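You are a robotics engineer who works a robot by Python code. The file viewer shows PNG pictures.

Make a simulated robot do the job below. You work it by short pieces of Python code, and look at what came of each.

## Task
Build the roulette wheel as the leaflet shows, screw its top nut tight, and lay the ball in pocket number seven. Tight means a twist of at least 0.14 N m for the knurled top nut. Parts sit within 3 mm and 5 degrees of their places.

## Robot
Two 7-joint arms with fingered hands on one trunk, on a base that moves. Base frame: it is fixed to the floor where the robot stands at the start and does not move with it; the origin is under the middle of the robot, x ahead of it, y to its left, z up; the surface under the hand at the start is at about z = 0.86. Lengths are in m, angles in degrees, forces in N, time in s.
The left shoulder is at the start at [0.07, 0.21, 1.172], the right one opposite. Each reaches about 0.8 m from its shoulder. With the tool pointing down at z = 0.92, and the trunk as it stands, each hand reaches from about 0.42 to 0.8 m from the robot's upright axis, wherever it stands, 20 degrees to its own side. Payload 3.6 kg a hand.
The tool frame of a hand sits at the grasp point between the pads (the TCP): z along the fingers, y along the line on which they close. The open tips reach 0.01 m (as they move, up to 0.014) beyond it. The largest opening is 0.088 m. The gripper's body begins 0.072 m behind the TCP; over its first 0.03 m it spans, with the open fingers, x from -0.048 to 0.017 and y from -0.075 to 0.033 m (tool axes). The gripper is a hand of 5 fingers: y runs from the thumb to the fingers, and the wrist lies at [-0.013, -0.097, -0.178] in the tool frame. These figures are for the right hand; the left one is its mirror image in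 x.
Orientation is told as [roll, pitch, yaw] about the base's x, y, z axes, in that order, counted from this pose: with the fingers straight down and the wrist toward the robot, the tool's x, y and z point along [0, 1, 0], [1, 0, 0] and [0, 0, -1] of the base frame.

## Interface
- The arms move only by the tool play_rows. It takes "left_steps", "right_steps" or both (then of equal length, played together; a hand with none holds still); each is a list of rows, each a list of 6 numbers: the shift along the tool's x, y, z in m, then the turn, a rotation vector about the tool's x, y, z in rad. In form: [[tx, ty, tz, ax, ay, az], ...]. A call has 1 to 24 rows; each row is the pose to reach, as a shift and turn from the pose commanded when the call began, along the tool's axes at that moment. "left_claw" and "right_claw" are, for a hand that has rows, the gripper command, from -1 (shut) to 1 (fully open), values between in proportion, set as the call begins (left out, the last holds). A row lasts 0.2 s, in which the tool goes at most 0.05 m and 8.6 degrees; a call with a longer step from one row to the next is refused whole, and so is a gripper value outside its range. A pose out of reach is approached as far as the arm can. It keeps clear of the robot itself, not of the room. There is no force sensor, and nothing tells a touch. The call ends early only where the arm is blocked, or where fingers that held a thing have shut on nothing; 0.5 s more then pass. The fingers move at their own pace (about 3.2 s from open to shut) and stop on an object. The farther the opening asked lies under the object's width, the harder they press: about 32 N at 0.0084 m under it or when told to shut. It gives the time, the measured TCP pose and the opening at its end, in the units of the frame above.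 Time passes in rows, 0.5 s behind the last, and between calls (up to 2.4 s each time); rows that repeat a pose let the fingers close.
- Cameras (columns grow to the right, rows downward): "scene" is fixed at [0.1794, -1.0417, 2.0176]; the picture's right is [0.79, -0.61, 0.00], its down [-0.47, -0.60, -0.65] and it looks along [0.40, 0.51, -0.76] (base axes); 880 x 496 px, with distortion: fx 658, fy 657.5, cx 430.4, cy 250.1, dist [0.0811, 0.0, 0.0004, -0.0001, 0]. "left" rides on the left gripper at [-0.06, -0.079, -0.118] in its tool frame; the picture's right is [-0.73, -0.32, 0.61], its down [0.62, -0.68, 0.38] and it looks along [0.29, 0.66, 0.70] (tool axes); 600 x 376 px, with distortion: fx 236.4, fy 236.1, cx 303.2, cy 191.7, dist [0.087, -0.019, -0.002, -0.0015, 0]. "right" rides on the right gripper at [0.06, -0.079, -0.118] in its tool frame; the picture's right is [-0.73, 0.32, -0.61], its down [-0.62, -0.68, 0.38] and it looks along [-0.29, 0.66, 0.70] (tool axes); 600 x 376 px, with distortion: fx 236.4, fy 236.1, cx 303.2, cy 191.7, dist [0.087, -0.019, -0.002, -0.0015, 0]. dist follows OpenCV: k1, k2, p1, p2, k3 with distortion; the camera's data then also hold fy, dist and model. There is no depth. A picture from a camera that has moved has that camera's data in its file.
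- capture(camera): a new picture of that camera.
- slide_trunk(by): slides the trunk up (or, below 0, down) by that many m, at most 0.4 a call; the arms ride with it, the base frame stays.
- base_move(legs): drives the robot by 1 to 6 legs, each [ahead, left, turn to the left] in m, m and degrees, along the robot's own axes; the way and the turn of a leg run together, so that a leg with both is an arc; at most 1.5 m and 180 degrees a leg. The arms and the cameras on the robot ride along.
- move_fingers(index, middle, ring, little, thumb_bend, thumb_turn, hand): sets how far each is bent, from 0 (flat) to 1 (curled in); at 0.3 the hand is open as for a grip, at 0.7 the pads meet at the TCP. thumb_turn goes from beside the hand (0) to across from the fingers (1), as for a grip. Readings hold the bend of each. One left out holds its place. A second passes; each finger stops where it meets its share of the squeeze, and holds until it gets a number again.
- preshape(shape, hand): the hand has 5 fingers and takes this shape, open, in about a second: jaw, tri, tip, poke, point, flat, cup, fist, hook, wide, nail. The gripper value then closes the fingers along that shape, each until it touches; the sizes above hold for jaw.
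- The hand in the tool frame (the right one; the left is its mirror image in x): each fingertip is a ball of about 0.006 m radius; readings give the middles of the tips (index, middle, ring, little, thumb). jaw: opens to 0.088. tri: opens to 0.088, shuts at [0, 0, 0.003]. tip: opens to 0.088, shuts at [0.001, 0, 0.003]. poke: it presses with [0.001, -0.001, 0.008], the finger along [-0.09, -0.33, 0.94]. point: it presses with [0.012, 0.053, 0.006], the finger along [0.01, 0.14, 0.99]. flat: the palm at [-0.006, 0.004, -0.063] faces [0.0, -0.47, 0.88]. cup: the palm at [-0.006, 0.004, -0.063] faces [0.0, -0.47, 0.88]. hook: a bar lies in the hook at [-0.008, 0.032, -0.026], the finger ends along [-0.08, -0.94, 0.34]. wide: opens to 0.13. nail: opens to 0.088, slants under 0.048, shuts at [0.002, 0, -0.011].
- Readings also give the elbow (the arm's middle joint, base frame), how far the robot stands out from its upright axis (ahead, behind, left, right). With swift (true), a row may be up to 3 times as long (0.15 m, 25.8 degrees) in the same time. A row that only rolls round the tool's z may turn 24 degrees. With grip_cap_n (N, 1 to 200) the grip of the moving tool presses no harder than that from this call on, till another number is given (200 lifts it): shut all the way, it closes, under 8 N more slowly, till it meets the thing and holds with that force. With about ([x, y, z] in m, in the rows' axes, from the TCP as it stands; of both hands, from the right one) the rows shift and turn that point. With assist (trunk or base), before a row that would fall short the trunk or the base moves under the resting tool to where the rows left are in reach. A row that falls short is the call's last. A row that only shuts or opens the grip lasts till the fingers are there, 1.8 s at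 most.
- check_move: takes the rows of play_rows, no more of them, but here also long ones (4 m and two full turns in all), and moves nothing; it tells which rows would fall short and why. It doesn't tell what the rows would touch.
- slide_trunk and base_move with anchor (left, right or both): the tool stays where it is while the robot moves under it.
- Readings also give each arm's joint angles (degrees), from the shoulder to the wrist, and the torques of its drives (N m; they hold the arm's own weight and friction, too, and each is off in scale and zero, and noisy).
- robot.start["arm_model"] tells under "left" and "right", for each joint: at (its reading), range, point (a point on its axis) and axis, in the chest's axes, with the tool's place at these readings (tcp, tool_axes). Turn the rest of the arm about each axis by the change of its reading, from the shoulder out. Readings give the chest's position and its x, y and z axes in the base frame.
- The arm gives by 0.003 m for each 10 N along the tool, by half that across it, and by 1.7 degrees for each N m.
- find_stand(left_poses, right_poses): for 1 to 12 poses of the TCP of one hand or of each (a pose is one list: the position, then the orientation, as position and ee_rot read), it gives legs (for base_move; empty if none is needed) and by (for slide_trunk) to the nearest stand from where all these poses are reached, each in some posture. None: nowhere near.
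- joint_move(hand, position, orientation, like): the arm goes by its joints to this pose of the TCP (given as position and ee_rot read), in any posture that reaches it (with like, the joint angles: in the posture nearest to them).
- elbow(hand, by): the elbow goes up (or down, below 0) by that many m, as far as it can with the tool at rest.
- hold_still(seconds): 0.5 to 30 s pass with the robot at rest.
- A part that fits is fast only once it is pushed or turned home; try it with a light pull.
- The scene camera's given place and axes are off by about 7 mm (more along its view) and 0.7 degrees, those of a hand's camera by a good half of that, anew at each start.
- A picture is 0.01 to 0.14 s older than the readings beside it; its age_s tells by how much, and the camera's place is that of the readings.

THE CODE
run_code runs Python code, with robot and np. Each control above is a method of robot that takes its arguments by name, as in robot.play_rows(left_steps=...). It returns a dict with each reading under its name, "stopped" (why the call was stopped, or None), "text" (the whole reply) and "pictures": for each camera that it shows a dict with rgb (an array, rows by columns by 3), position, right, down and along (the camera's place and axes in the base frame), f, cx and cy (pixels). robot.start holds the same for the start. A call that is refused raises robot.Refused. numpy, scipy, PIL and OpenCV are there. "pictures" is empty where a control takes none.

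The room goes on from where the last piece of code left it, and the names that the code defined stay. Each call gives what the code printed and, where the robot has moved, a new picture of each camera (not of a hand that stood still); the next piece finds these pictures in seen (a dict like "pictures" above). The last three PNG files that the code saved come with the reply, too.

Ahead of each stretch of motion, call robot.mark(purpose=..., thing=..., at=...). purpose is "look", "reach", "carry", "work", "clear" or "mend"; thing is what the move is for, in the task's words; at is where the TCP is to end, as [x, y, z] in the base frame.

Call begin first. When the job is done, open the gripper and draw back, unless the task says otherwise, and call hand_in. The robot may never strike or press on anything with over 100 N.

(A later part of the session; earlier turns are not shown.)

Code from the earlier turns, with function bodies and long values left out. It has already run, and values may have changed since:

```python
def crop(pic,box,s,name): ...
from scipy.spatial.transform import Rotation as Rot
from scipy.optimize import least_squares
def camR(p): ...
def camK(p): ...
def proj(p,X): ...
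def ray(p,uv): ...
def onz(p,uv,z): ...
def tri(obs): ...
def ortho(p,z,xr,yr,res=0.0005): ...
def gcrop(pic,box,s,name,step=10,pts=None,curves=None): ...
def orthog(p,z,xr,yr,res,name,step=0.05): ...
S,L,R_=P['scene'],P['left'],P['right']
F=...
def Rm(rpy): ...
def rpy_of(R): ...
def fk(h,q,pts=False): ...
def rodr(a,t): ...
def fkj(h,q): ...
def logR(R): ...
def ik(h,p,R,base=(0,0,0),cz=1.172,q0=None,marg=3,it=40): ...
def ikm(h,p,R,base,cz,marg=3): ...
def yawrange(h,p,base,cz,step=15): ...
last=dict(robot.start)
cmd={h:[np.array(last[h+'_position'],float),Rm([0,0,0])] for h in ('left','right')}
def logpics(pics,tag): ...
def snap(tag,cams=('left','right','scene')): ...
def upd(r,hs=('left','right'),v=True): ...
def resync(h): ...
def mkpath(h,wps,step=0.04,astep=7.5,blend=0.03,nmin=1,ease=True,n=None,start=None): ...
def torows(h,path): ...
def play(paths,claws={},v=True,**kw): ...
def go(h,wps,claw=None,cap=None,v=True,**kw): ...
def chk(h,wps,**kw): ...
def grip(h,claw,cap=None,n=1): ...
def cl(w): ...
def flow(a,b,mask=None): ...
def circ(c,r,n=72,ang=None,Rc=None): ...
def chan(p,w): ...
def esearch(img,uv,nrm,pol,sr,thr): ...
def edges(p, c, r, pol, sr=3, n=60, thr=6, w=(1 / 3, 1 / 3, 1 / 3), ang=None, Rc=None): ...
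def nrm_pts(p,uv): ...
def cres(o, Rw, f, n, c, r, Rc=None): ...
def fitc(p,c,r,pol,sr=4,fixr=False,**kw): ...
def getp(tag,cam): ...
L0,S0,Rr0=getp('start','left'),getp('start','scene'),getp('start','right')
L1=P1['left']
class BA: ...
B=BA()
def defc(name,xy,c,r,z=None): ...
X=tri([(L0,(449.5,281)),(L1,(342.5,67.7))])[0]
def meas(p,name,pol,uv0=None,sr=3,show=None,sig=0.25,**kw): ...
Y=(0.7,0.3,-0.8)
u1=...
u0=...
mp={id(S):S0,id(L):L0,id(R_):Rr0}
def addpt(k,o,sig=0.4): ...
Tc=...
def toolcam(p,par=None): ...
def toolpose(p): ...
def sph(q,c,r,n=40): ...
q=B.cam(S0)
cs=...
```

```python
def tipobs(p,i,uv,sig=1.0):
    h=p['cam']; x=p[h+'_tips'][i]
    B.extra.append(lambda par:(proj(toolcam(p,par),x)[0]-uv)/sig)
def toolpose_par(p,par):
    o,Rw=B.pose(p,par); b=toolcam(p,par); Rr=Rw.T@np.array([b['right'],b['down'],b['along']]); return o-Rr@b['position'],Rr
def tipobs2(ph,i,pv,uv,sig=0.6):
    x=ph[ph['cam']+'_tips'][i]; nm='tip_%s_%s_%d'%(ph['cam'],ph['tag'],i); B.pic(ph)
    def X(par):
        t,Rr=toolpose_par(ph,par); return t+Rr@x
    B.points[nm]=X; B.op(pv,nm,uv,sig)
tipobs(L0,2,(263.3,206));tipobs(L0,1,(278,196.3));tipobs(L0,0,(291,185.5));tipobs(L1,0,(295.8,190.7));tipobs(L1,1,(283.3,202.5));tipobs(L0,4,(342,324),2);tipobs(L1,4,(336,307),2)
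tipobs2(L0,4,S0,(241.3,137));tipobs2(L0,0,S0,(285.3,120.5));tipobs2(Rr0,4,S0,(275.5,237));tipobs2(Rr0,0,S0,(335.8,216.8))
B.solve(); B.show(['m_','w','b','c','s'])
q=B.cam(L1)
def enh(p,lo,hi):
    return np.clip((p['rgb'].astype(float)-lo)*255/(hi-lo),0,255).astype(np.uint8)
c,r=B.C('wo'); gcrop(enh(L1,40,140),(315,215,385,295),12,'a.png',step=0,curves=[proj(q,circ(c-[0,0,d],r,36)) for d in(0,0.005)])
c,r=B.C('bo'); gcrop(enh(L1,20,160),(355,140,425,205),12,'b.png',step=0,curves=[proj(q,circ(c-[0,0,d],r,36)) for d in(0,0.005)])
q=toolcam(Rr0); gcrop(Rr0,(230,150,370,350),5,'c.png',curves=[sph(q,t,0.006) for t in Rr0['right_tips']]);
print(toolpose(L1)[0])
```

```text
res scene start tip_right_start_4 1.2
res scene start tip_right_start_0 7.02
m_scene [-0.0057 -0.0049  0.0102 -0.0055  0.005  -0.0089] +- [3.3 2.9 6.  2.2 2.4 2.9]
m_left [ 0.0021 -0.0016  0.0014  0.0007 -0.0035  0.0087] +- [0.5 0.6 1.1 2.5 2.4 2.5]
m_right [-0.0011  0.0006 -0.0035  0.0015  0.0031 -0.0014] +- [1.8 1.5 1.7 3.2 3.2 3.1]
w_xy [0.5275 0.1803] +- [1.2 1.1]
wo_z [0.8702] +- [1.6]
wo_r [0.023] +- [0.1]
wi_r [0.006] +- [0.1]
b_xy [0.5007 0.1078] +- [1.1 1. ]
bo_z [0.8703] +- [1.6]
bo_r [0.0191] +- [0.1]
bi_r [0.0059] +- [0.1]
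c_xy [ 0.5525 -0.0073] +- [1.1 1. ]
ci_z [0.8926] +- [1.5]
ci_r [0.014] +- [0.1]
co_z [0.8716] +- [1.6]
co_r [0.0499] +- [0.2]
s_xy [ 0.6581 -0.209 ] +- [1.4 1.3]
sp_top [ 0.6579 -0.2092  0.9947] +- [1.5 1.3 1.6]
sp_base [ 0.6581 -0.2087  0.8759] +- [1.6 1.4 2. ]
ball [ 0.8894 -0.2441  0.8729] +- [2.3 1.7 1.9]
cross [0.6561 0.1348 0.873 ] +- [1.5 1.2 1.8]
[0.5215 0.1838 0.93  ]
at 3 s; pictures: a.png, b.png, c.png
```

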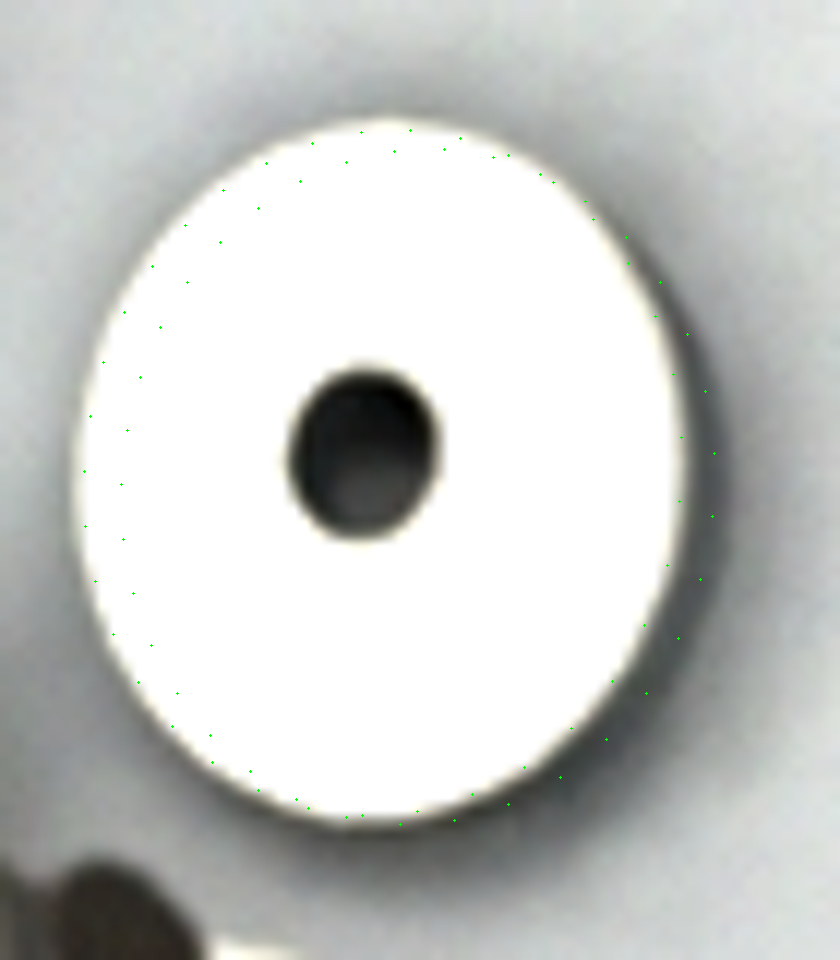

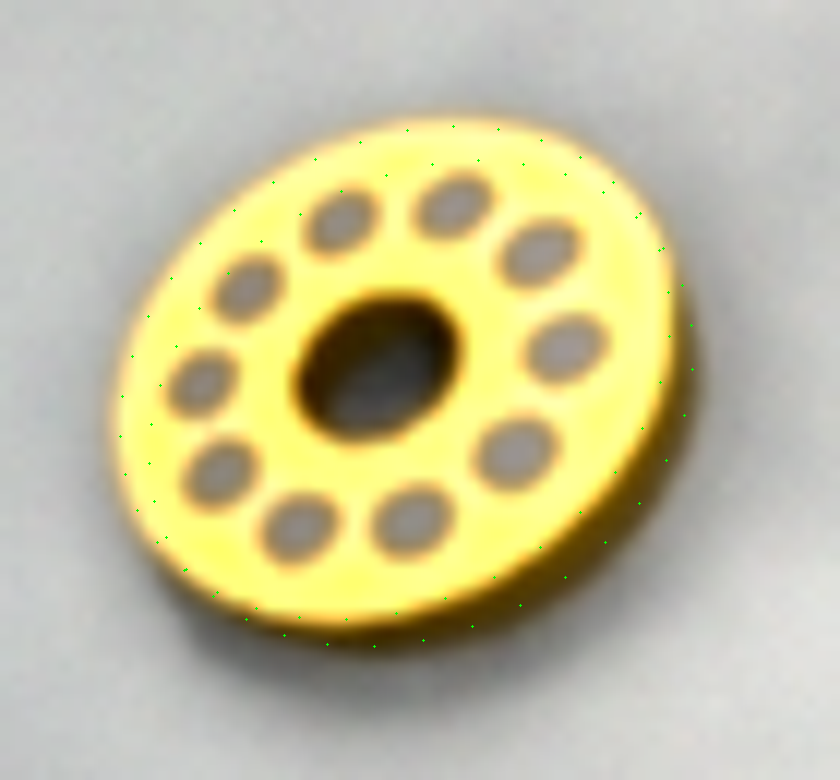

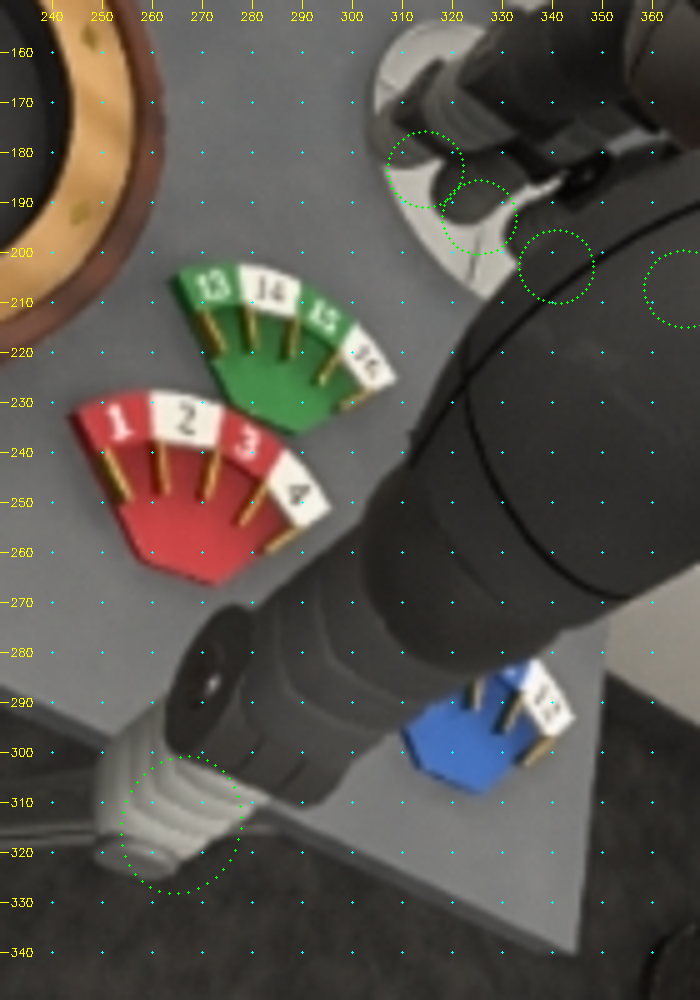

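```python
B.obs=[o for o in B.obs if o[2]!='tip_right_start_0']
tipobs(Rr0,0,(309.6,176.3));tipobs(Rr0,1,(322.8,187.3));tipobs(Rr0,4,(261,308),2)
B.solve(); B.show(['m_','w','b','c','s','n_'])
t,Rr=toolpose(L1); print(t,rpy_of(Rr), 'washer in tool',Rr.T@(B.X('wo')-t))
```

```text
m_scene [-0.0025 -0.0034  0.0002 -0.0067  0.0049 -0.0057] +- [3.3 2.9 5.2 2.1 2.3 2.8]
m_left [ 0.002  -0.0014  0.0014  0.0013 -0.0023  0.0104] +- [0.5 0.6 1.  2.5 2.3 2.4]
m_right [ 0.0015  0.0046 -0.0021 -0.0006  0.0039  0.0019] +- [0.7 0.8 1.2 3.2 3.  2.8]
w_xy [0.5283 0.1801] +- [1.2 1.1]
wo_z [0.8684] +- [1.6]
wo_r [0.0231] +- [0.1]
wi_r [0.0061] +- [0.1]
b_xy [0.5011 0.1074] +- [1.1 0.9]
bo_z [0.8685] +- [1.6]
bo_r [0.0192] +- [0.1]
bi_r [0.0059] +- [0.1]
c_xy [ 0.5529 -0.0084] +- [1.1 0.9]
ci_z [0.8909] +- [1.5]
ci_r [0.0141] +- [0.1]
co_z [0.8698] +- [1.6]
co_r [0.0501] +- [0.2]
s_xy [ 0.6588 -0.2117] +- [1.3 1.1]
n_left_w_hover [-0.0005  0.0001  0.0007  0.0007 -0.0003 -0.0004] +- [0.9 1.1 1.  1.8 1.8 1.5]
n_left_start [ 0.0004 -0.     -0.0004  0.0008 -0.0005 -0.0004] +- [0.8 1.  0.9 1.8 1.8 1.5]
n_right_start [ 0.0001 -0.0002 -0.0004  0.     -0.0008  0.0004] +- [1.  1.  1.  2.  1.9 2. ]
sp_top [ 0.6588 -0.212   0.9928] +- [1.4 1.2 1.5]
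sp_base [ 0.6588 -0.2114  0.8733] +- [1.6 1.2 2.1]
ball [ 0.8916 -0.2477  0.87  ] +- [2.3 1.5 1.9]
cross [0.6574 0.1341 0.8711] +- [1.5 1.2 1.8]
[0.5216 0.1837 0.9292] [  0.0923   0.1869 -49.7915] washer in tool [0.0027 0.0072 0.0608]
at 3 s; pictures: none, as the robot has not moved
```

```python
cmd['left']=list(toolpose(L1))
W=B.X('wo'); ZT=W[2]-0.006
print(last['left_joint torques'])
go('left',[([W[0],W[1],ZT+0.03],[0,0,-50]),([W[0],W[1],ZT+0.0135],None)],claw=cl(0.059),step=0.02,blend=0.01)
print(last['left_fingertips'],last['left_joint torques'])
L2=snap('w_low',('left',))['left']
def intool(p,c,r,pol=-1,sr=5,**kw):
    q=toolcam(p); c,r,uv,sd=fitc(q,c,r,pol,sr,fixr=True,**kw); print('in tool (mm)',(c*1000).round(2),len(uv),sd.round(2)); return c,uv
c,uv=intool(L2,[0,0,0.0075],B.C('wo')[1],sr=7)
gcrop(L2,(240,160,380,330),6,'a.png',curves=[uv]+[sph(toolcam(L2),t,0.006) for t in L2['left_tips']]);
print(toolpose(L2)[0],cmd['left'][0])
```

```text
[12.16, -1.18, 6.16, 0.52, 0.16, 0.45, 0.22]
left pos [0.5315, 0.1795, 0.8772] rot [-0.1, -0.1, -50.2] gap 0.0585 d(mm) [ 3.2 -0.6  1.3] q [87.7, 54.8, -107.9, 101.1, 87.6, -33.7, -4.7] t 5.6
[[-0.0073, 0.0349, 0.0037], [0.0071, 0.0352, 0.0029], [0.0209, -0.0059, -0.0453], [0.0293, -0.0068, -0.0519], [-0.0007, -0.0361, 0.0024]] [12.98, 0.16, 5.7, 0.95, 0.12, 0.5, 0.28]
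in tool (mm) [-1.57 -0.36  9.27] 41 0.17
[0.5297 0.1815 0.8767] [0.5283 0.1801 0.8759]
at 6 s; pictures: scene, left, a.png
```

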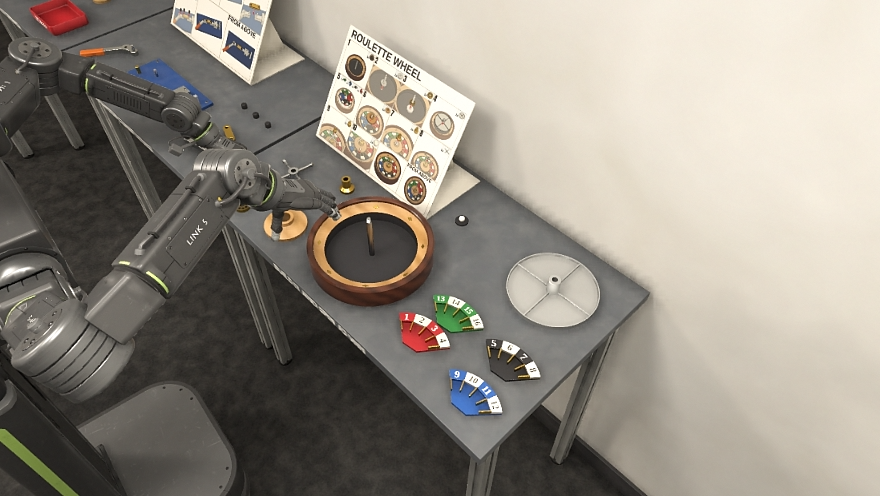

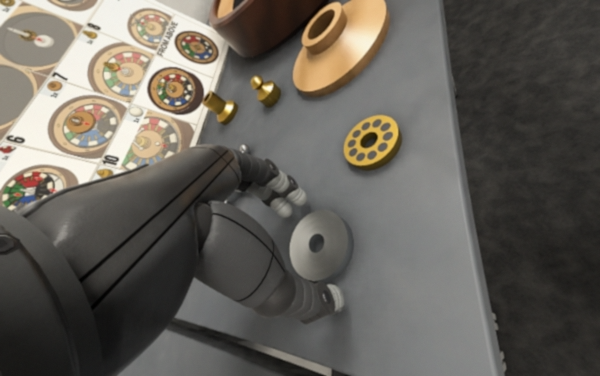

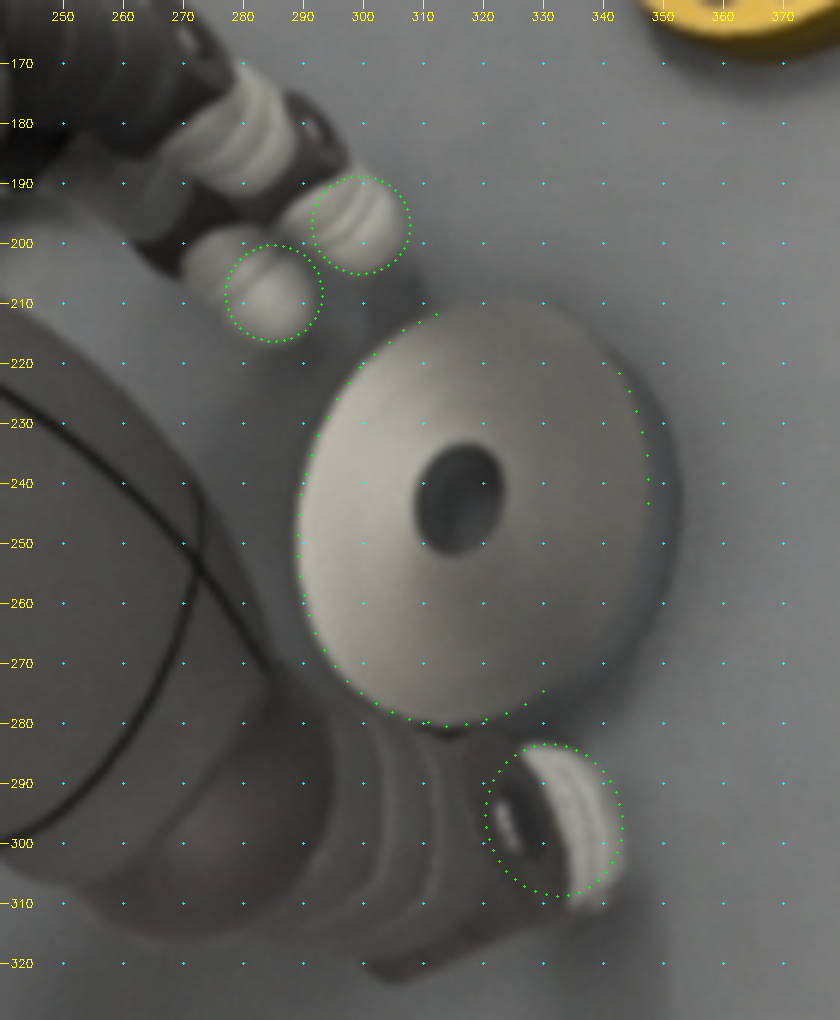

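```python
meas(L2,'wo',-1,(316,242.7));meas(L2,'wi',1,(316,242.7));meas(L2,'bo',-1,(369.5,139.5),w=(1,0,0));meas(L2,'bi',1,(369.5,139.5),2,w=(1,0,0));meas(L2,'ci',1,sr=3);meas(L2,'co',-1,sr=3,w=(1,0,0))
tipobs(L2,0,(299,196.8));tipobs(L2,1,(284.5,208.3))
B.solve(); B.show(['m_l','w','b','c','n_'])
t,Rr=toolpose(L2); print(t,rpy_of(Rr), 'washer in tool',Rr.T@(B.X('wo')-t))
q=B.cam(L2)
for nm in('wo','bo'):
    c,r=B.C(nm); az=np.degrees(np.arctan2(*(q['position']-c)[1::-1]))
    uv=edges(q,c-[0,0,0.0065],r,1,1.5,ang=az+np.linspace(-10,60,20),thr=2); n=nrm_pts(q,uv)
    so=least_squares(lambda x:cres(q['position'],camR(q),q['f'],n,c-[0,0,x[0]],r),[0.006],x_scale=1e-3); print(nm,'thick',so.x,len(uv))
```

```text
left w_low wo [0.5276 0.181  0.8684] 0.02291 40 0.17
left w_low wi [0.5275 0.181  0.8684] 0.00607 60 0.06
left w_low bo [0.5005 0.1089 0.8685] 0.01896 60 0.1
left w_low bi [0.5005 0.1089 0.8685] 0.00596 60 0.07
left w_low ci [ 0.551  -0.0046  0.8909] 0.01388 60 0.12
left w_low co [ 0.5515 -0.0053  0.8698] 0.04953 38 0.08
m_left [ 0.0021 -0.0014  0.0013  0.0014 -0.0021  0.0099] +- [0.4 0.5 1.  2.2 2.  2.3]
w_xy [0.5283 0.1805] +- [1.  0.8]
wo_z [0.8676] +- [1.2]
wo_r [0.0231] +- [0.1]
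wi_r [0.0061] +- [0.]
b_xy [0.5011 0.1076] +- [1.  0.8]
bo_z [0.8678] +- [1.2]
bo_r [0.0192] +- [0.1]
bi_r [0.006] +- [0.]
c_xy [ 0.553  -0.0084] +- [1.  0.8]
ci_z [0.8901] +- [1.2]
ci_r [0.0141] +- [0.1]
co_z [0.869] +- [1.2]
co_r [0.0502] +- [0.2]
n_left_w_hover [-0.0004  0.0003  0.0003  0.0018 -0.0002 -0.0003] +- [0.8 0.8 0.7 1.5 1.7 1.3]
n_left_start [ 0.0005 -0.     -0.0005  0.0012 -0.0004 -0.0006] +- [0.8 1.  0.8 1.7 1.7 1.3]
n_right_start [ 0.0001 -0.0003 -0.0005 -0.0001 -0.0008  0.0004] +- [1.  1.  1.  1.9 1.9 2. ]
ball [ 0.892  -0.248   0.8694] +- [2.2 1.4 1.8]
cross [0.6577 0.1344 0.8702] +- [1.3 1.  1.5]
n_left_w_low [-0.0001 -0.0001  0.0006 -0.0015  0.0002  0.0002] +- [0.8 0.8 0.8 1.5 1.7 1.3]
[0.5296 0.1812 0.8773] [ -0.034   -0.057  -50.1632] washer in tool [-0.0015 -0.0002  0.0097]
wo thick [0.0079] 20
bo thick [0.0077] 20
at 6 s; pictures: none, as the robot has not moved
```

```python
cmd['left']=list(toolpose(L2)); W=B.X('wo'); ZT=0.860
go('left',[([W[0],W[1],0.8696],None)],step=0.008)
print(last['left_joint torques'])
grip('left',-1,cap=10)
print(last['left_fingertips'],last['left_joint torques'])
L3=snap('w_grip',('left',))['left']
c,uv=intool(L3,[0,0,0.002],B.C('wo')[1],sr=4,thr=3); c2,uv2=intool(L3,c,B.C('wi')[1],1,3)
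gcrop(L3,(240,160,380,330),6,'a.png',curves=[uv,uv2]+[sph(toolcam(L3),t,0.006) for t in L3['left_tips']]);
```

```text
left pos [0.5297, 0.178, 0.8708] rot [0.0, -0.1, -50.2] gap 0.0585 d(mm) [ 1.4 -2.5  1.2] q [86.9, 54.5, -108.1, 100.9, 86.7, -33.0, -4.3] t 6.3
[12.12, -0.69, 5.8, 0.74, 0.09, 0.6, 0.3]
left pos [0.5296, 0.1778, 0.8706] rot [-0.1, -0.1, -50.2] gap 0.0382 d(mm) [ 1.3 -2.7  1. ] q [86.9, 54.4, -108.1, 100.9, 86.7, -33.0, -4.2] t 8.2
[[-0.0083, 0.025, 0.0022], [0.0071, 0.0246, 0.0033], [0.0211, -0.0063, -0.0524], [0.0308, -0.0074, -0.0571], [0.0, -0.0262, 0.0027]] [12.86, -0.5, 6.0, 0.8, 0.17, 0.5, 0.24]
in tool (mm) [ 0.11 -1.26  2.2 ] 21 0.18
in tool (mm) [-0.44 -1.52  1.52] 60 0.08
at 8 s; pictures: scene, left, a.png
```

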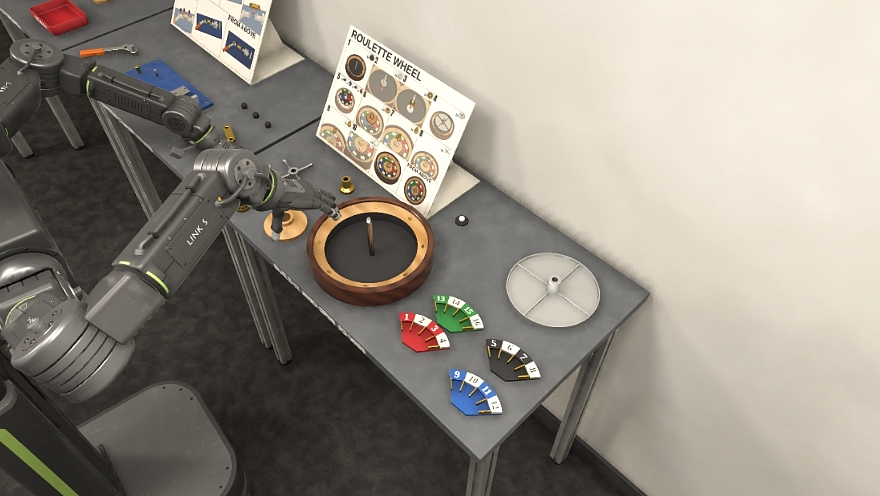

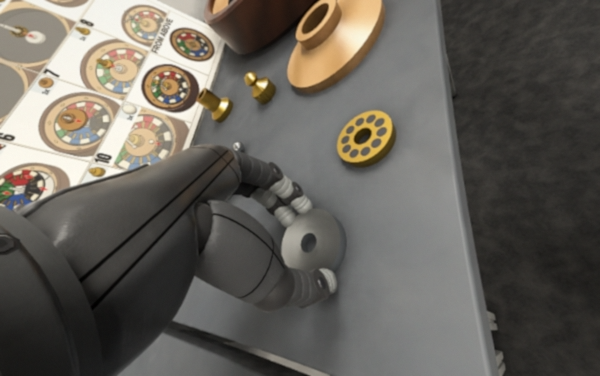

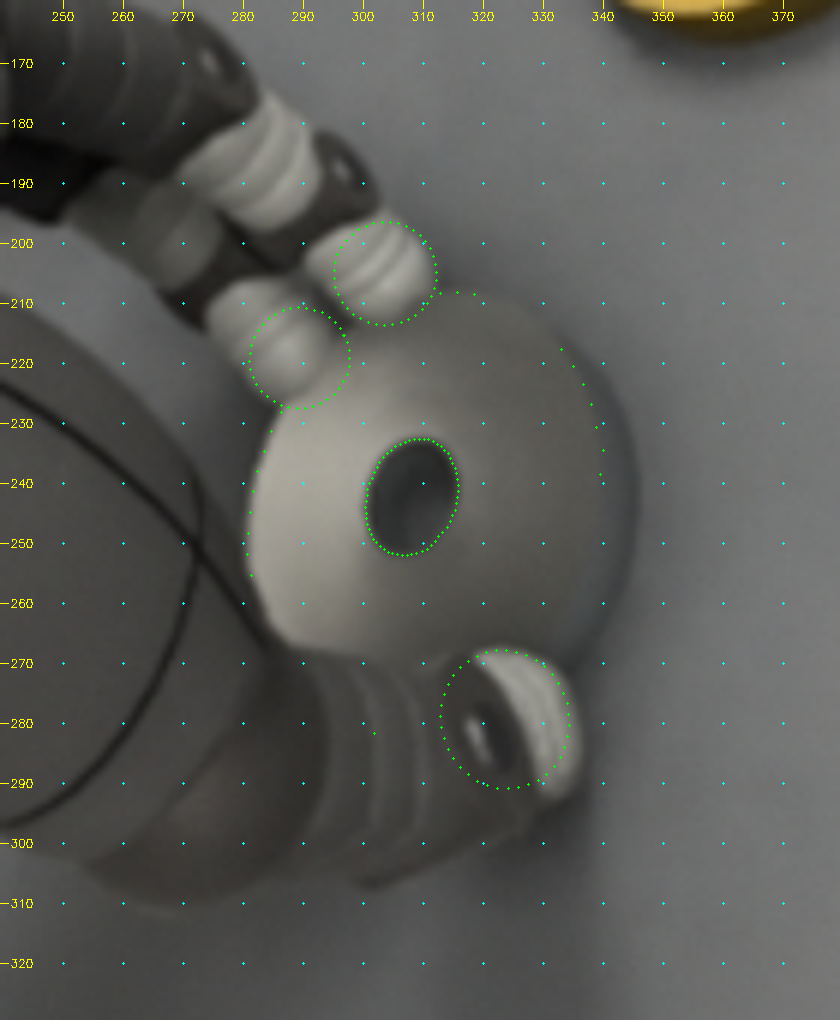

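```python
wp=[([W[0],W[1],0.92],None),([0.44,0.012,1.045],[0,0,-50])]
r=chk('left',wp)
if 'every row' in r['text']:
    robot.mark(purpose='carry',thing='steel washer',at=[0.659,-0.212,1.01])
    go('left',wp,step=0.03)
    L4=snap('w_lift',('left',))['left']
    c2,uv2=intool(L4,c,B.C('wi')[1],1,3);c,uv=intool(L4,c2,B.C('wo')[1],0,sr=2,thr=3)
    gcrop(L4,(240,160,380,330),5,'a.png',curves=[uv,uv2]);print(last['left_fingertips'],last['stands out'],last['left_elbow'])
```

```text
every row is in reach
left fingertips at the last pose, as now bent (base frame): [[0.451, -0.014, 1.043], [0.462, -0.005, 1.043], [0.453, 0.028, 1.098], [0.459, 0.035, 1.103], [0.423, 0.031, 1.042]]
left pos [0.441, 0.01, 1.0461] rot [0.0, -0.1, -50.2] gap 0.0382 d(mm) [ 1.  -2.   1.1] q [107.6, 38.2, -98.9, 122.1, 79.5, -54.2, 40.6] t 11.2
in tool (mm) [-0.11 -0.98  2.29] 59 0.09
in tool (mm) [-0.   -1.29  1.96] 34 0.24
[[-0.0063, 0.0249, 0.0035], [0.0071, 0.0246, 0.0033], [0.0205, -0.0037, -0.0556], [0.0313, -0.0041, -0.0593], [-0.0003, -0.026, 0.0038]] [0.53, 0.267, 0.441, 0.542] [0.3187, 0.3741, 1.2487]
at 11 s; pictures: scene, left, a.png
```

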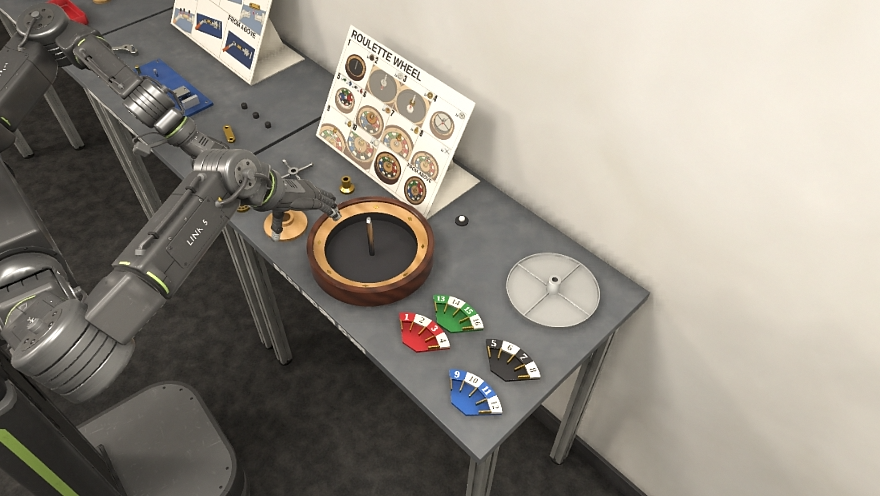

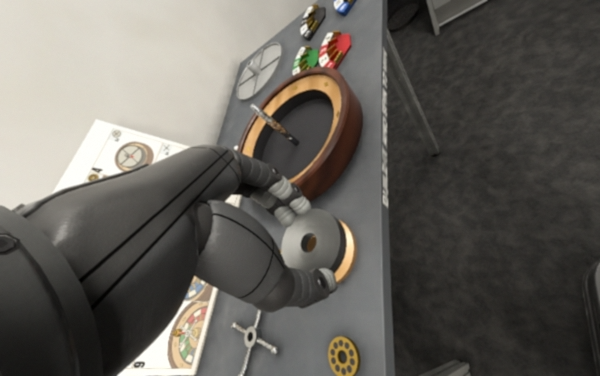

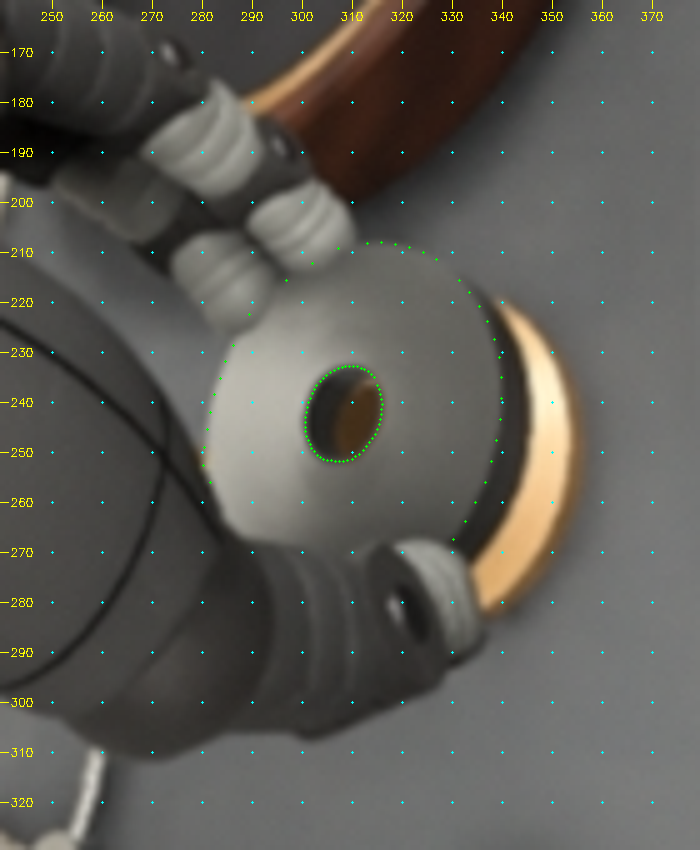

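```python
r=upd(robot.base_move(legs=[[0.215,-0.22,0]]))
print(last['robot x, y, heading'],last['chest position'])
P5=snap('w_over'); L5,R5,S5=P5['left'],P5['right'],P5['scene']
gcrop(L5,(240,100,500,376),4,'a.png')
print(toolpose(L5)[0],toolpose(R5)[0])
```

```text
left pos [0.6562, -0.2103, 1.045] rot [0.0, 0.0, -49.9] gap 0.0382 d(mm) [ 216.2 -222.3    0. ] q [107.5, 38.2, -98.9, 122.0, 79.5, -54.1, 40.5] t 13.7
right pos [0.6839, -0.5459, 1.2017] rot [0.3, 0.2, 0.3] gap 0.0878 d(mm) [ 217.8 -218.1   -2.1] q [-2.5, 122.5, 22.9, 111.2, 107.6, -62.6, 34.2] t 13.7
[0.2166, -0.2213, 0.3] [0.2191, -0.2224, 1.1713]
[ 0.6562 -0.208   1.0443] [ 0.6824 -0.5466  1.2053]
at 14 s; pictures: scene, right, left, a.png
```

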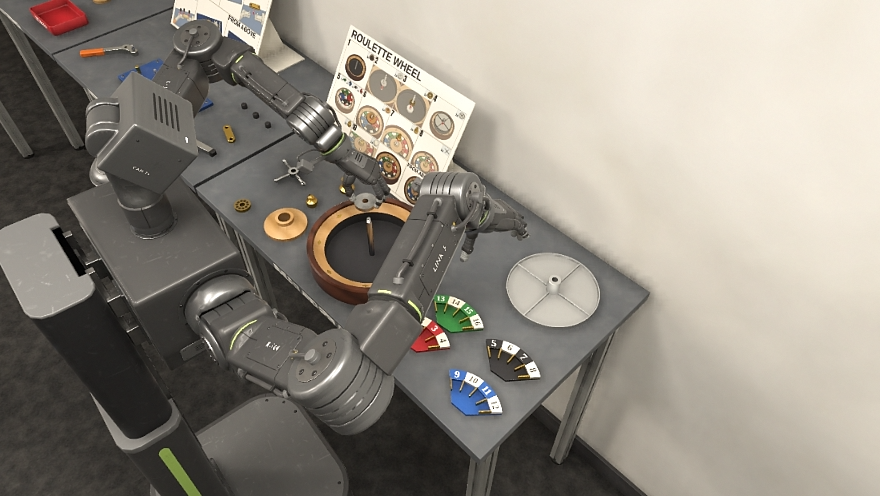

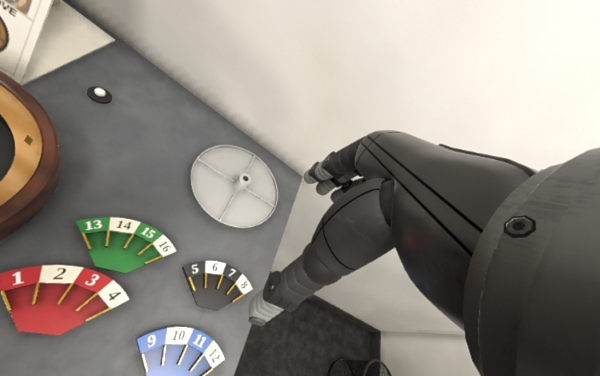

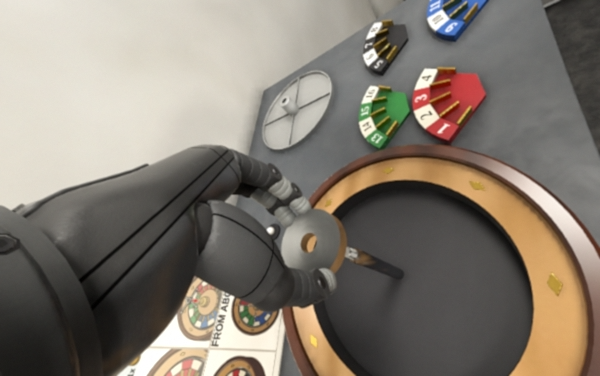

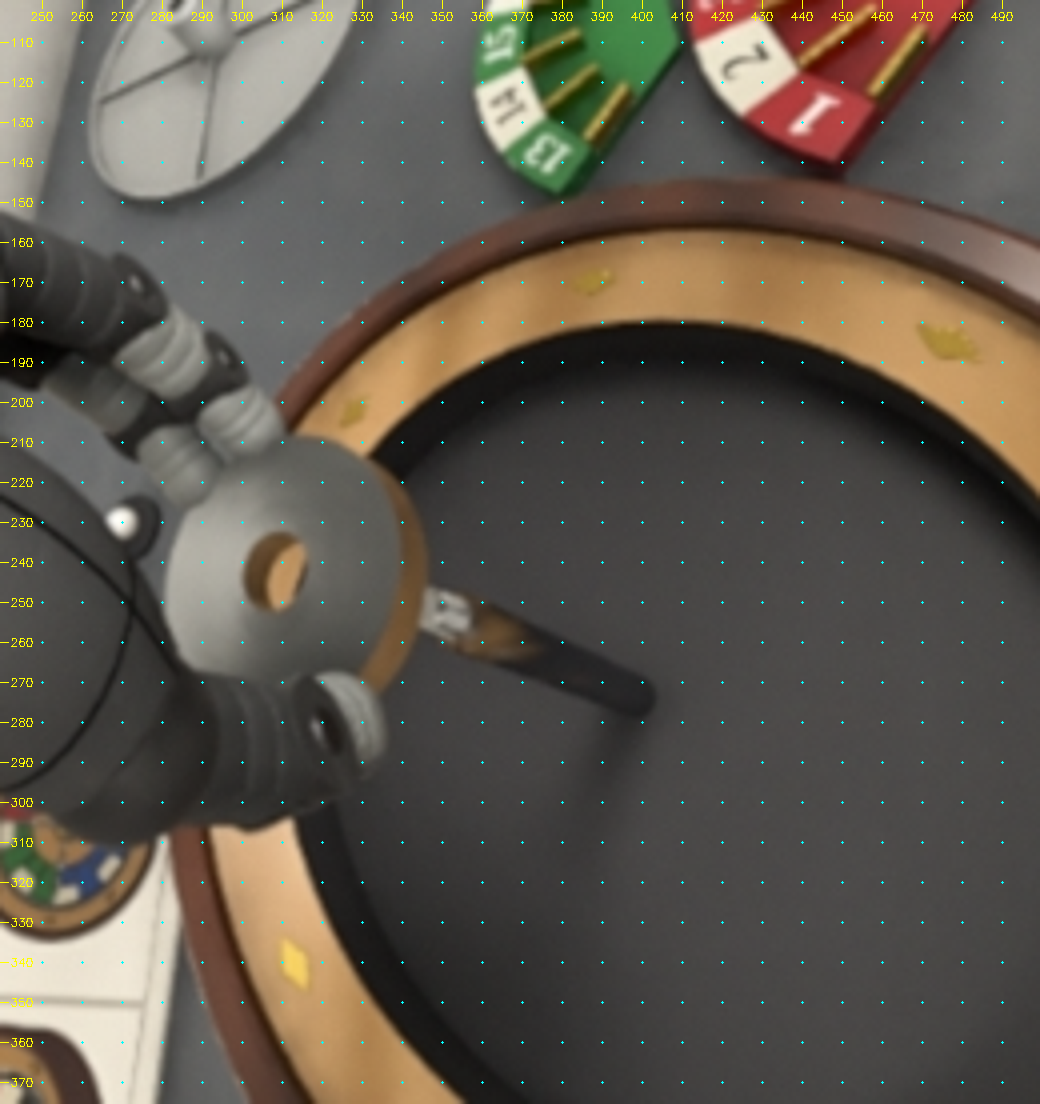

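```python
RB=(1,0,-0.7)
cs=[]
for p in(L4,L5,R5): 
    try: cs.append(meas(p,'tri',1,sr=4,n=120,thr=12,w=RB))
    except Exception as e: print(e)
meas(L4,'bo',-1,w=Y)
def blob(p,uv,w,rad=6,frac=0.5,it=3):
    img=p['rgb'].astype(float)@np.array(w,float); uv=np.array(uv,float)
    for _ in range(it):
        x0,y0=int(round(uv[0])),int(round(uv[1])); ys,xs=np.mgrid[y0-rad:y0+rad+1,x0-rad:x0+rad+1]
        v=img[ys,xs]; m=(xs-uv[0])**2+(ys-uv[1])**2<=rad**2
        lo=np.percentile(v[m],25); wv=np.clip(v-(lo+frac*(v[m].max()-lo)*0.7),0,(v[m].max()-lo)*0.3)*m
        uv=np.array([(xs*wv).sum(),(ys*wv).sum()])/wv.sum()
    return uv
for p,uv in((L5,(270,230)),(R5,(100,92)),(S0,(461.4,218)),(L0,(435.7,47.2)),(Rr0,(255.4,122.6))):
    u=blob(p,uv,(1,1,1),7); print(u); B.op(p,'ball',u,0.3)
B.op(L5,'d0',(313,340.3));B.op(L5,'d6',(327.7,202.5));B.op(L5,'d5',(387.6,169.7));B.op(L5,'d4',(476.5,185));B.op(L5,'sp_base',(399.3,274),0.8)
B.solve()
gcrop(L5,(270,130,600,376),3.5,'a.png',curves=[cs[1],proj(B.cam(L5),circ(*B.C('tro')))])
gcrop(L4,(220,50,380,220),6,'b.png',curves=[cs[0]],pts=proj(B.cam(L4),[B.X('sp_top'),B.X('sp_base')]))
gcrop(S5,(330,170,410,265),10,'c.png',pts=proj(B.cam(S5),[B.X('sp_top'),B.X('sp_base')]))
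B.show(['m_','s','tr','n_'])
```

```text
left w_lift tri [ 0.6578 -0.2117  0.9004] 0.10199 90 0.12
left w_over tri [ 0.6566 -0.2121  0.9004] 0.10333 76 0.14
right w_over tri [ 0.6571 -0.2125  0.9004] 0.1041 15 0.07
left w_lift bo [0.4989 0.1073 0.8678] 0.01938 44 0.13
[269.7913 229.753 ]
[99.3866 91.4456]
[461.4772 217.988 ]
[435.725  46.42 ]
[255.7779 122.5722]
res left w_over sp_base 0.51
m_scene [-0.0043 -0.004   0.0031 -0.0075  0.0057 -0.0043] +- [2.9 2.8 3.8 2.  2.1 2.4]
m_left [ 0.0022 -0.0012  0.001   0.0026 -0.0027  0.0119] +- [0.4 0.4 0.9 1.8 1.7 1.8]
m_right [ 0.0015  0.0043 -0.0021 -0.0021  0.0037  0.0026] +- [0.7 0.7 1.1 2.8 2.8 2.3]
s_xy [ 0.6577 -0.2123] +- [1.  0.7]
tri_z [0.9016] +- [1.]
tri_r [0.1029] +- [0.3]
tro_z [0.92] +- [1000.]
tro_r [0.124] +- [1000.]
n_left_w_hover [-0.001   0.0004  0.0002  0.0016  0.0003  0.0001] +- [0.7 0.7 0.7 1.4 1.6 1.2]
n_left_start [ 0.0004 -0.0011  0.      0.0011  0.0009  0.0001] +- [0.7 0.8 0.6 1.5 1.6 1.1]
n_right_start [ 0.     -0.0002 -0.0006 -0.0007 -0.0007  0.0002] +- [0.8 0.9 0.9 1.8 1.7 1.8]
sp_top [ 0.6576 -0.2128  0.9935] +- [1.1 0.9 1.3]
sp_base [ 0.6572 -0.212   0.8742] +- [1.2 0.9 1.7]
n_left_w_low [-0.0005  0.      0.0002 -0.0016  0.001   0.0006] +- [0.7 0.7 0.7 1.4 1.6 1.2]
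n_left_w_lift [-0.0001  0.0007  0.0001 -0.0013 -0.0017 -0.0028] +- [0.7 0.8 0.8 1.6 1.6 1.4]
n_left_w_over [ 0.0014 -0.0007 -0.0003  0.0005 -0.0006  0.0006] +- [0.8 0.8 0.7 1.8 1.8 1.6]
n_right_w_over [-0.0001  0.0007  0.0002  0.001   0.0002  0.0001] +- [1.  1.  1.1 1.9 1.8 1.8]
at 14 s; pictures: a.png, b.png, c.png
```

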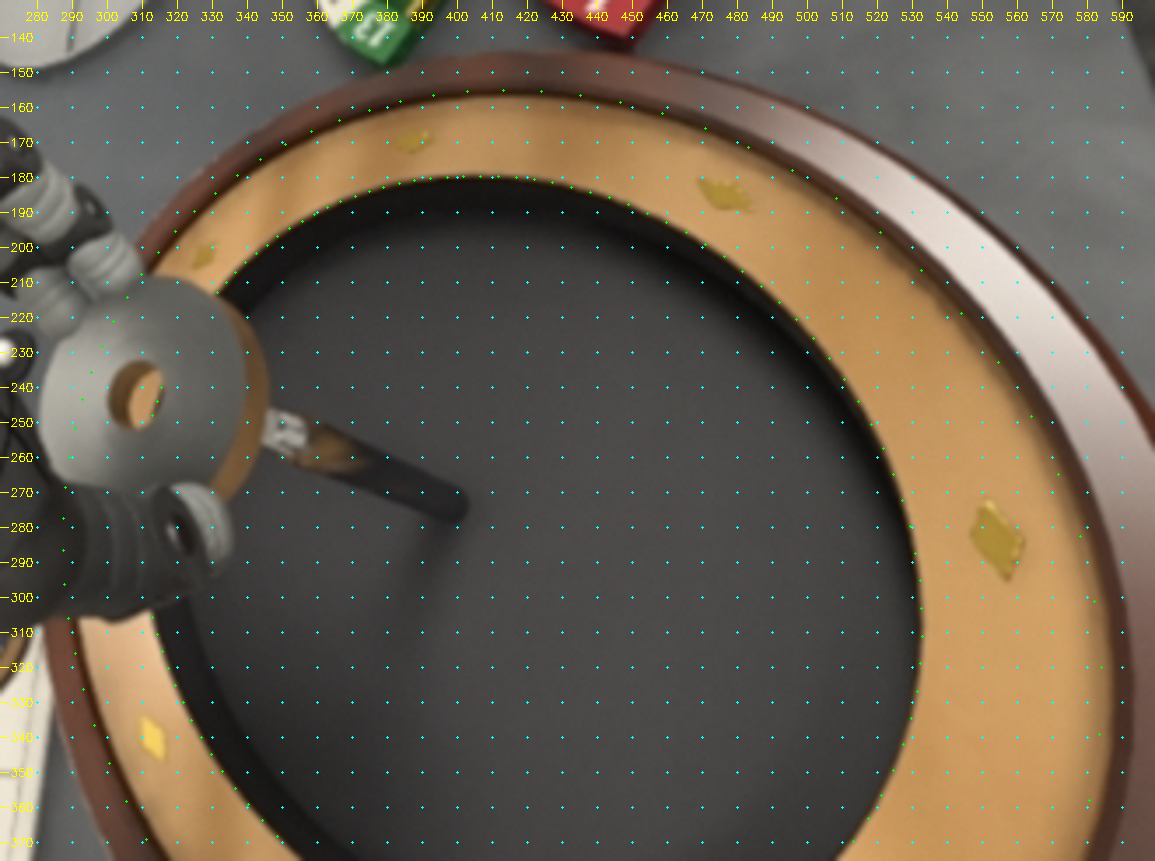

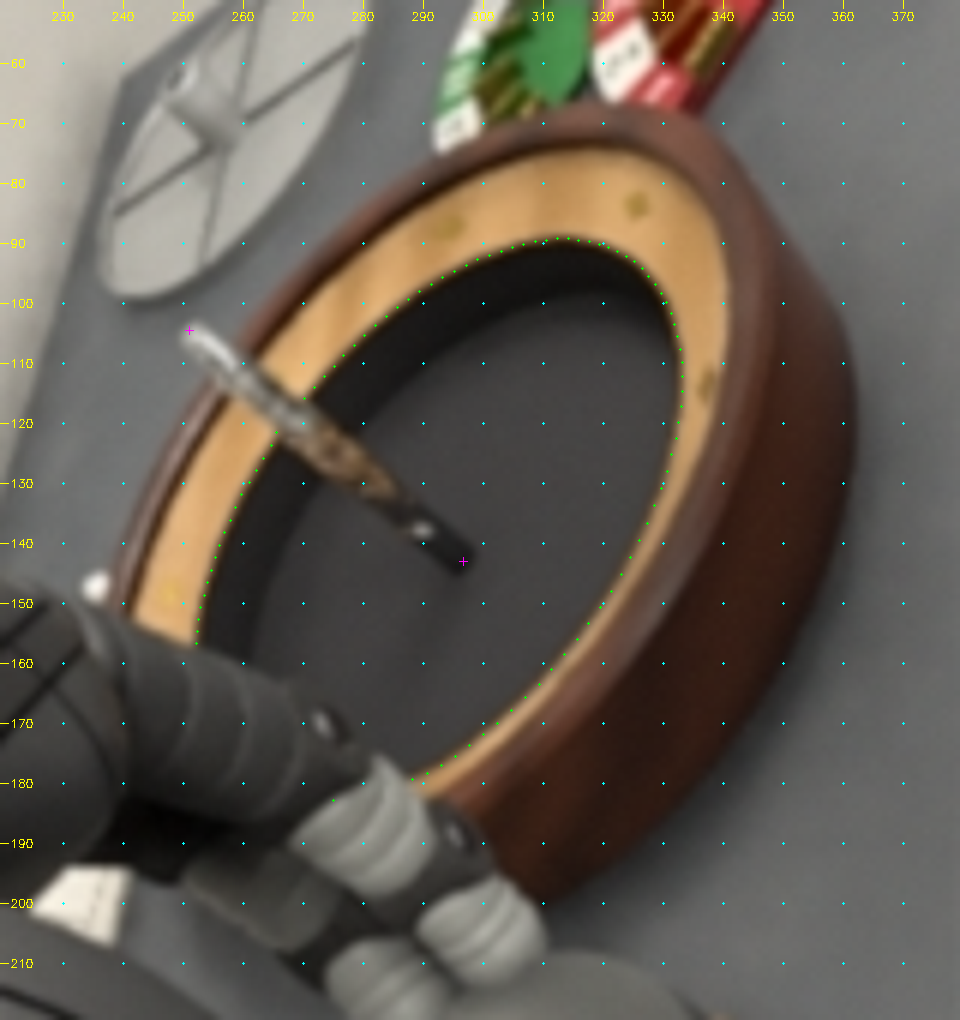

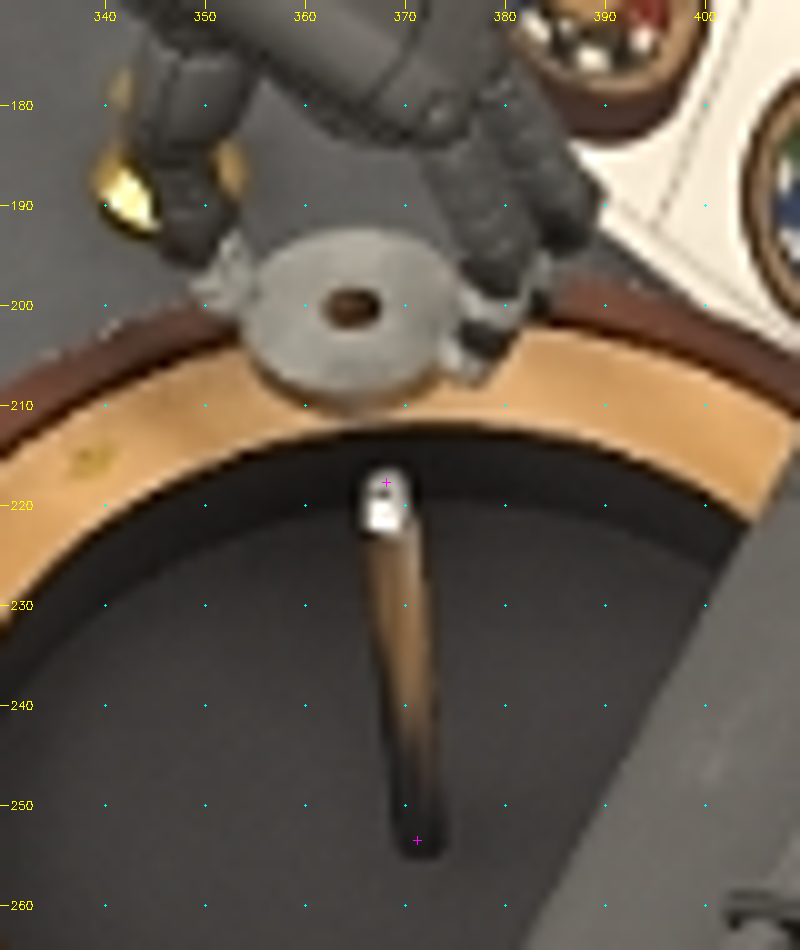

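```python
def sil_edges(q,xy,r,zs,pol=0,sr=2,thr=3,w=(1/3,1/3,1/3)):
    d=np.array(xy)-q['position'][:2]; D=np.linalg.norm(d); d/=D; n=np.array([-d[1],d[0]]); out=[]; img=chan(q,w)
    for sg in(1,-1):
        e=np.array(xy)+r*(sg*n*np.sqrt(1-(r/D)**2)-d*r/D)
        X=np.array([[*e,z] for z in zs]); uv=proj(q,X); t=proj(q,X+[0,0,1e-3])-uv; o=proj(q,X+np.r_[sg*n,0]*1e-3)-uv
        nr=np.c_[t[:,1],-t[:,0]]; nr/=np.linalg.norm(nr,axis=1,keepdims=True); nr*=np.sign((nr*o).sum(1))[:,None]
        out.append(esearch(img,uv,nr,pol,sr,thr))
    both=np.intersect1d(out[0][1],out[1][1])
    return [o[0][np.isin(o[1],both)] for o in out]
def axis_off(o,Rw,n,xy):
    d=(n@Rw)[:,:2]; d=d/np.linalg.norm(d,axis=1,keepdims=True); v=np.array(xy)-o[:2]
    return v[0]*d[:,1]-v[1]*d[:,0]
def silobs(p,xyname,r,zs,sig=0.0003,add=True,**kw):
    q=B.cam(p); a,b=sil_edges(q,B.par[xyname],r,zs,**kw); na,nb=nrm_pts(p,a),nrm_pts(p,b)
    oa,ob=axis_off(q['position'],camR(q),na,B.par[xyname]),axis_off(q['position'],camR(q),nb,B.par[xyname])
    print(p['cam'],p['tag'],'dia',np.median(oa-ob).round(4),'off',np.median((oa+ob)/2).round(4),len(a))
    def f(par):
        o,Rw=B.pose(p,par); return np.mean(axis_off(o,Rw,na,par[xyname])+axis_off(o,Rw,nb,par[xyname]))/2/sig
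    if add: B.pic(p); B.extra.append(f)
    return np.r_[a,b]
B.extra.append(lambda par:np.r_[par['sp_top'][:2]-par['s_xy'],par['sp_base'][:2]-par['s_xy']]/1e-4)
B.op(L4,'sp_top',(251,104.5),0.5); B.op(L4,'ball',(235.5,147),0.4);B.op(L4,'d5',(295,87.5));B.op(L4,'d4',(325.7,83.7));B.op(L5,'d3',(554.3,283.6),0.7);B.op(S5,'d1',(338.5,215.5))
u=[silobs(L5,'s_xy',0.0055,np.linspace(0.88,0.92,10),pol=1),silobs(L5,'s_xy',0.0055,np.linspace(0.955,0.972,8),pol=-1,w=RB,thr=2),silobs(L5,'s_xy',0.0045,np.linspace(0.982,0.99,6),pol=-1,add=False)]
silobs(L0,'s_xy',0.0055,np.linspace(0.88,0.905,10),pol=1,sig=0.0004);silobs(S5,'s_xy',0.0055,np.linspace(0.94,0.97,10),pol=-1,sig=0.0005);silobs(S5,'s_xy',0.0055,np.linspace(0.878,0.895,6),pol=1,sig=0.0005)
t,Rr=toolpose(L5); Wt=np.array([0,-0.0012,0.002])
B.add('w5_xy',(t+Rr@Wt)[:2]);B.add('w5_z',(t+Rr@Wt)[2]);B.circles['w5o']=('w5_xy','w5_z','wo_r');B.circles['w5i']=('w5_xy','w5_z','wi_r')
u.append(edges(B.cam(L5),*B.C('w5o'),-1,1.5,w=(0,0,1),thr=4)); B.oc(L5,'w5o',u[-1])
u.append(edges(B.cam(L5),*B.C('w5i'),1,1.5,w=(-0.7,0,1),thr=3)); B.oc(L5,'w5i',u[-1])
ub=blob(S5,(364.6,200.1),(0,-1,-1),5); print(ub,proj(B.cam(S5),B.X('w5i'))); B.op(S5,'w5i',ub,0.2)
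B.solve(); B.show(['m_l','s_','sp','w5','n_left_w_over'])
t,Rr=toolpose(L5); print('tool',t,rpy_of(Rr),'washer in tool',Rr.T@(B.X('w5i')-t),'need',B.par['s_xy']-B.par['w5_xy'])
gcrop(L5,(270,195,420,300),7,'a.png',curves=u);
```

```text
left w_over dia 0.0118 off 0.0001 10
left w_over dia 0.0089 off 0.0002 8
left w_over dia 0.0086 off 0.0002 6
left start dia 0.0117 off -0.0 10
scene w_over dia 0.0097 off -0.0008 10
scene w_over dia 0.0125 off -0.0001 6
[364.8634 200.3936] [[364.8313 200.3832]]
res left w_over sp_base 0.73
res left w_over w5o 0.63
m_left [ 0.0022 -0.0012  0.0011  0.003  -0.0027  0.0114] +- [0.4 0.4 0.9 1.7 1.6 1.8]
s_xy [ 0.6579 -0.2123] +- [0.9 0.7]
sp_top [ 0.6579 -0.2123  0.9937] +- [0.9 0.7 1. ]
sp_base [ 0.6579 -0.2123  0.8735] +- [0.9 0.7 1.4]
n_left_w_over [ 0.0012 -0.0006 -0.0001  0.0006 -0.0015  0.0003] +- [0.7 0.7 0.7 1.6 1.6 1.6]
w5_xy [ 0.657  -0.2078] +- [0.9 0.7]
w5_z [1.0417] +- [0.9]
tool [ 0.6575 -0.2084  1.0442] [ -0.0513  -0.0281 -49.8799] washer in tool [ 0.     -0.0008  0.0025] need [ 0.0009 -0.0045]
at 14 s; pictures: a.png
```

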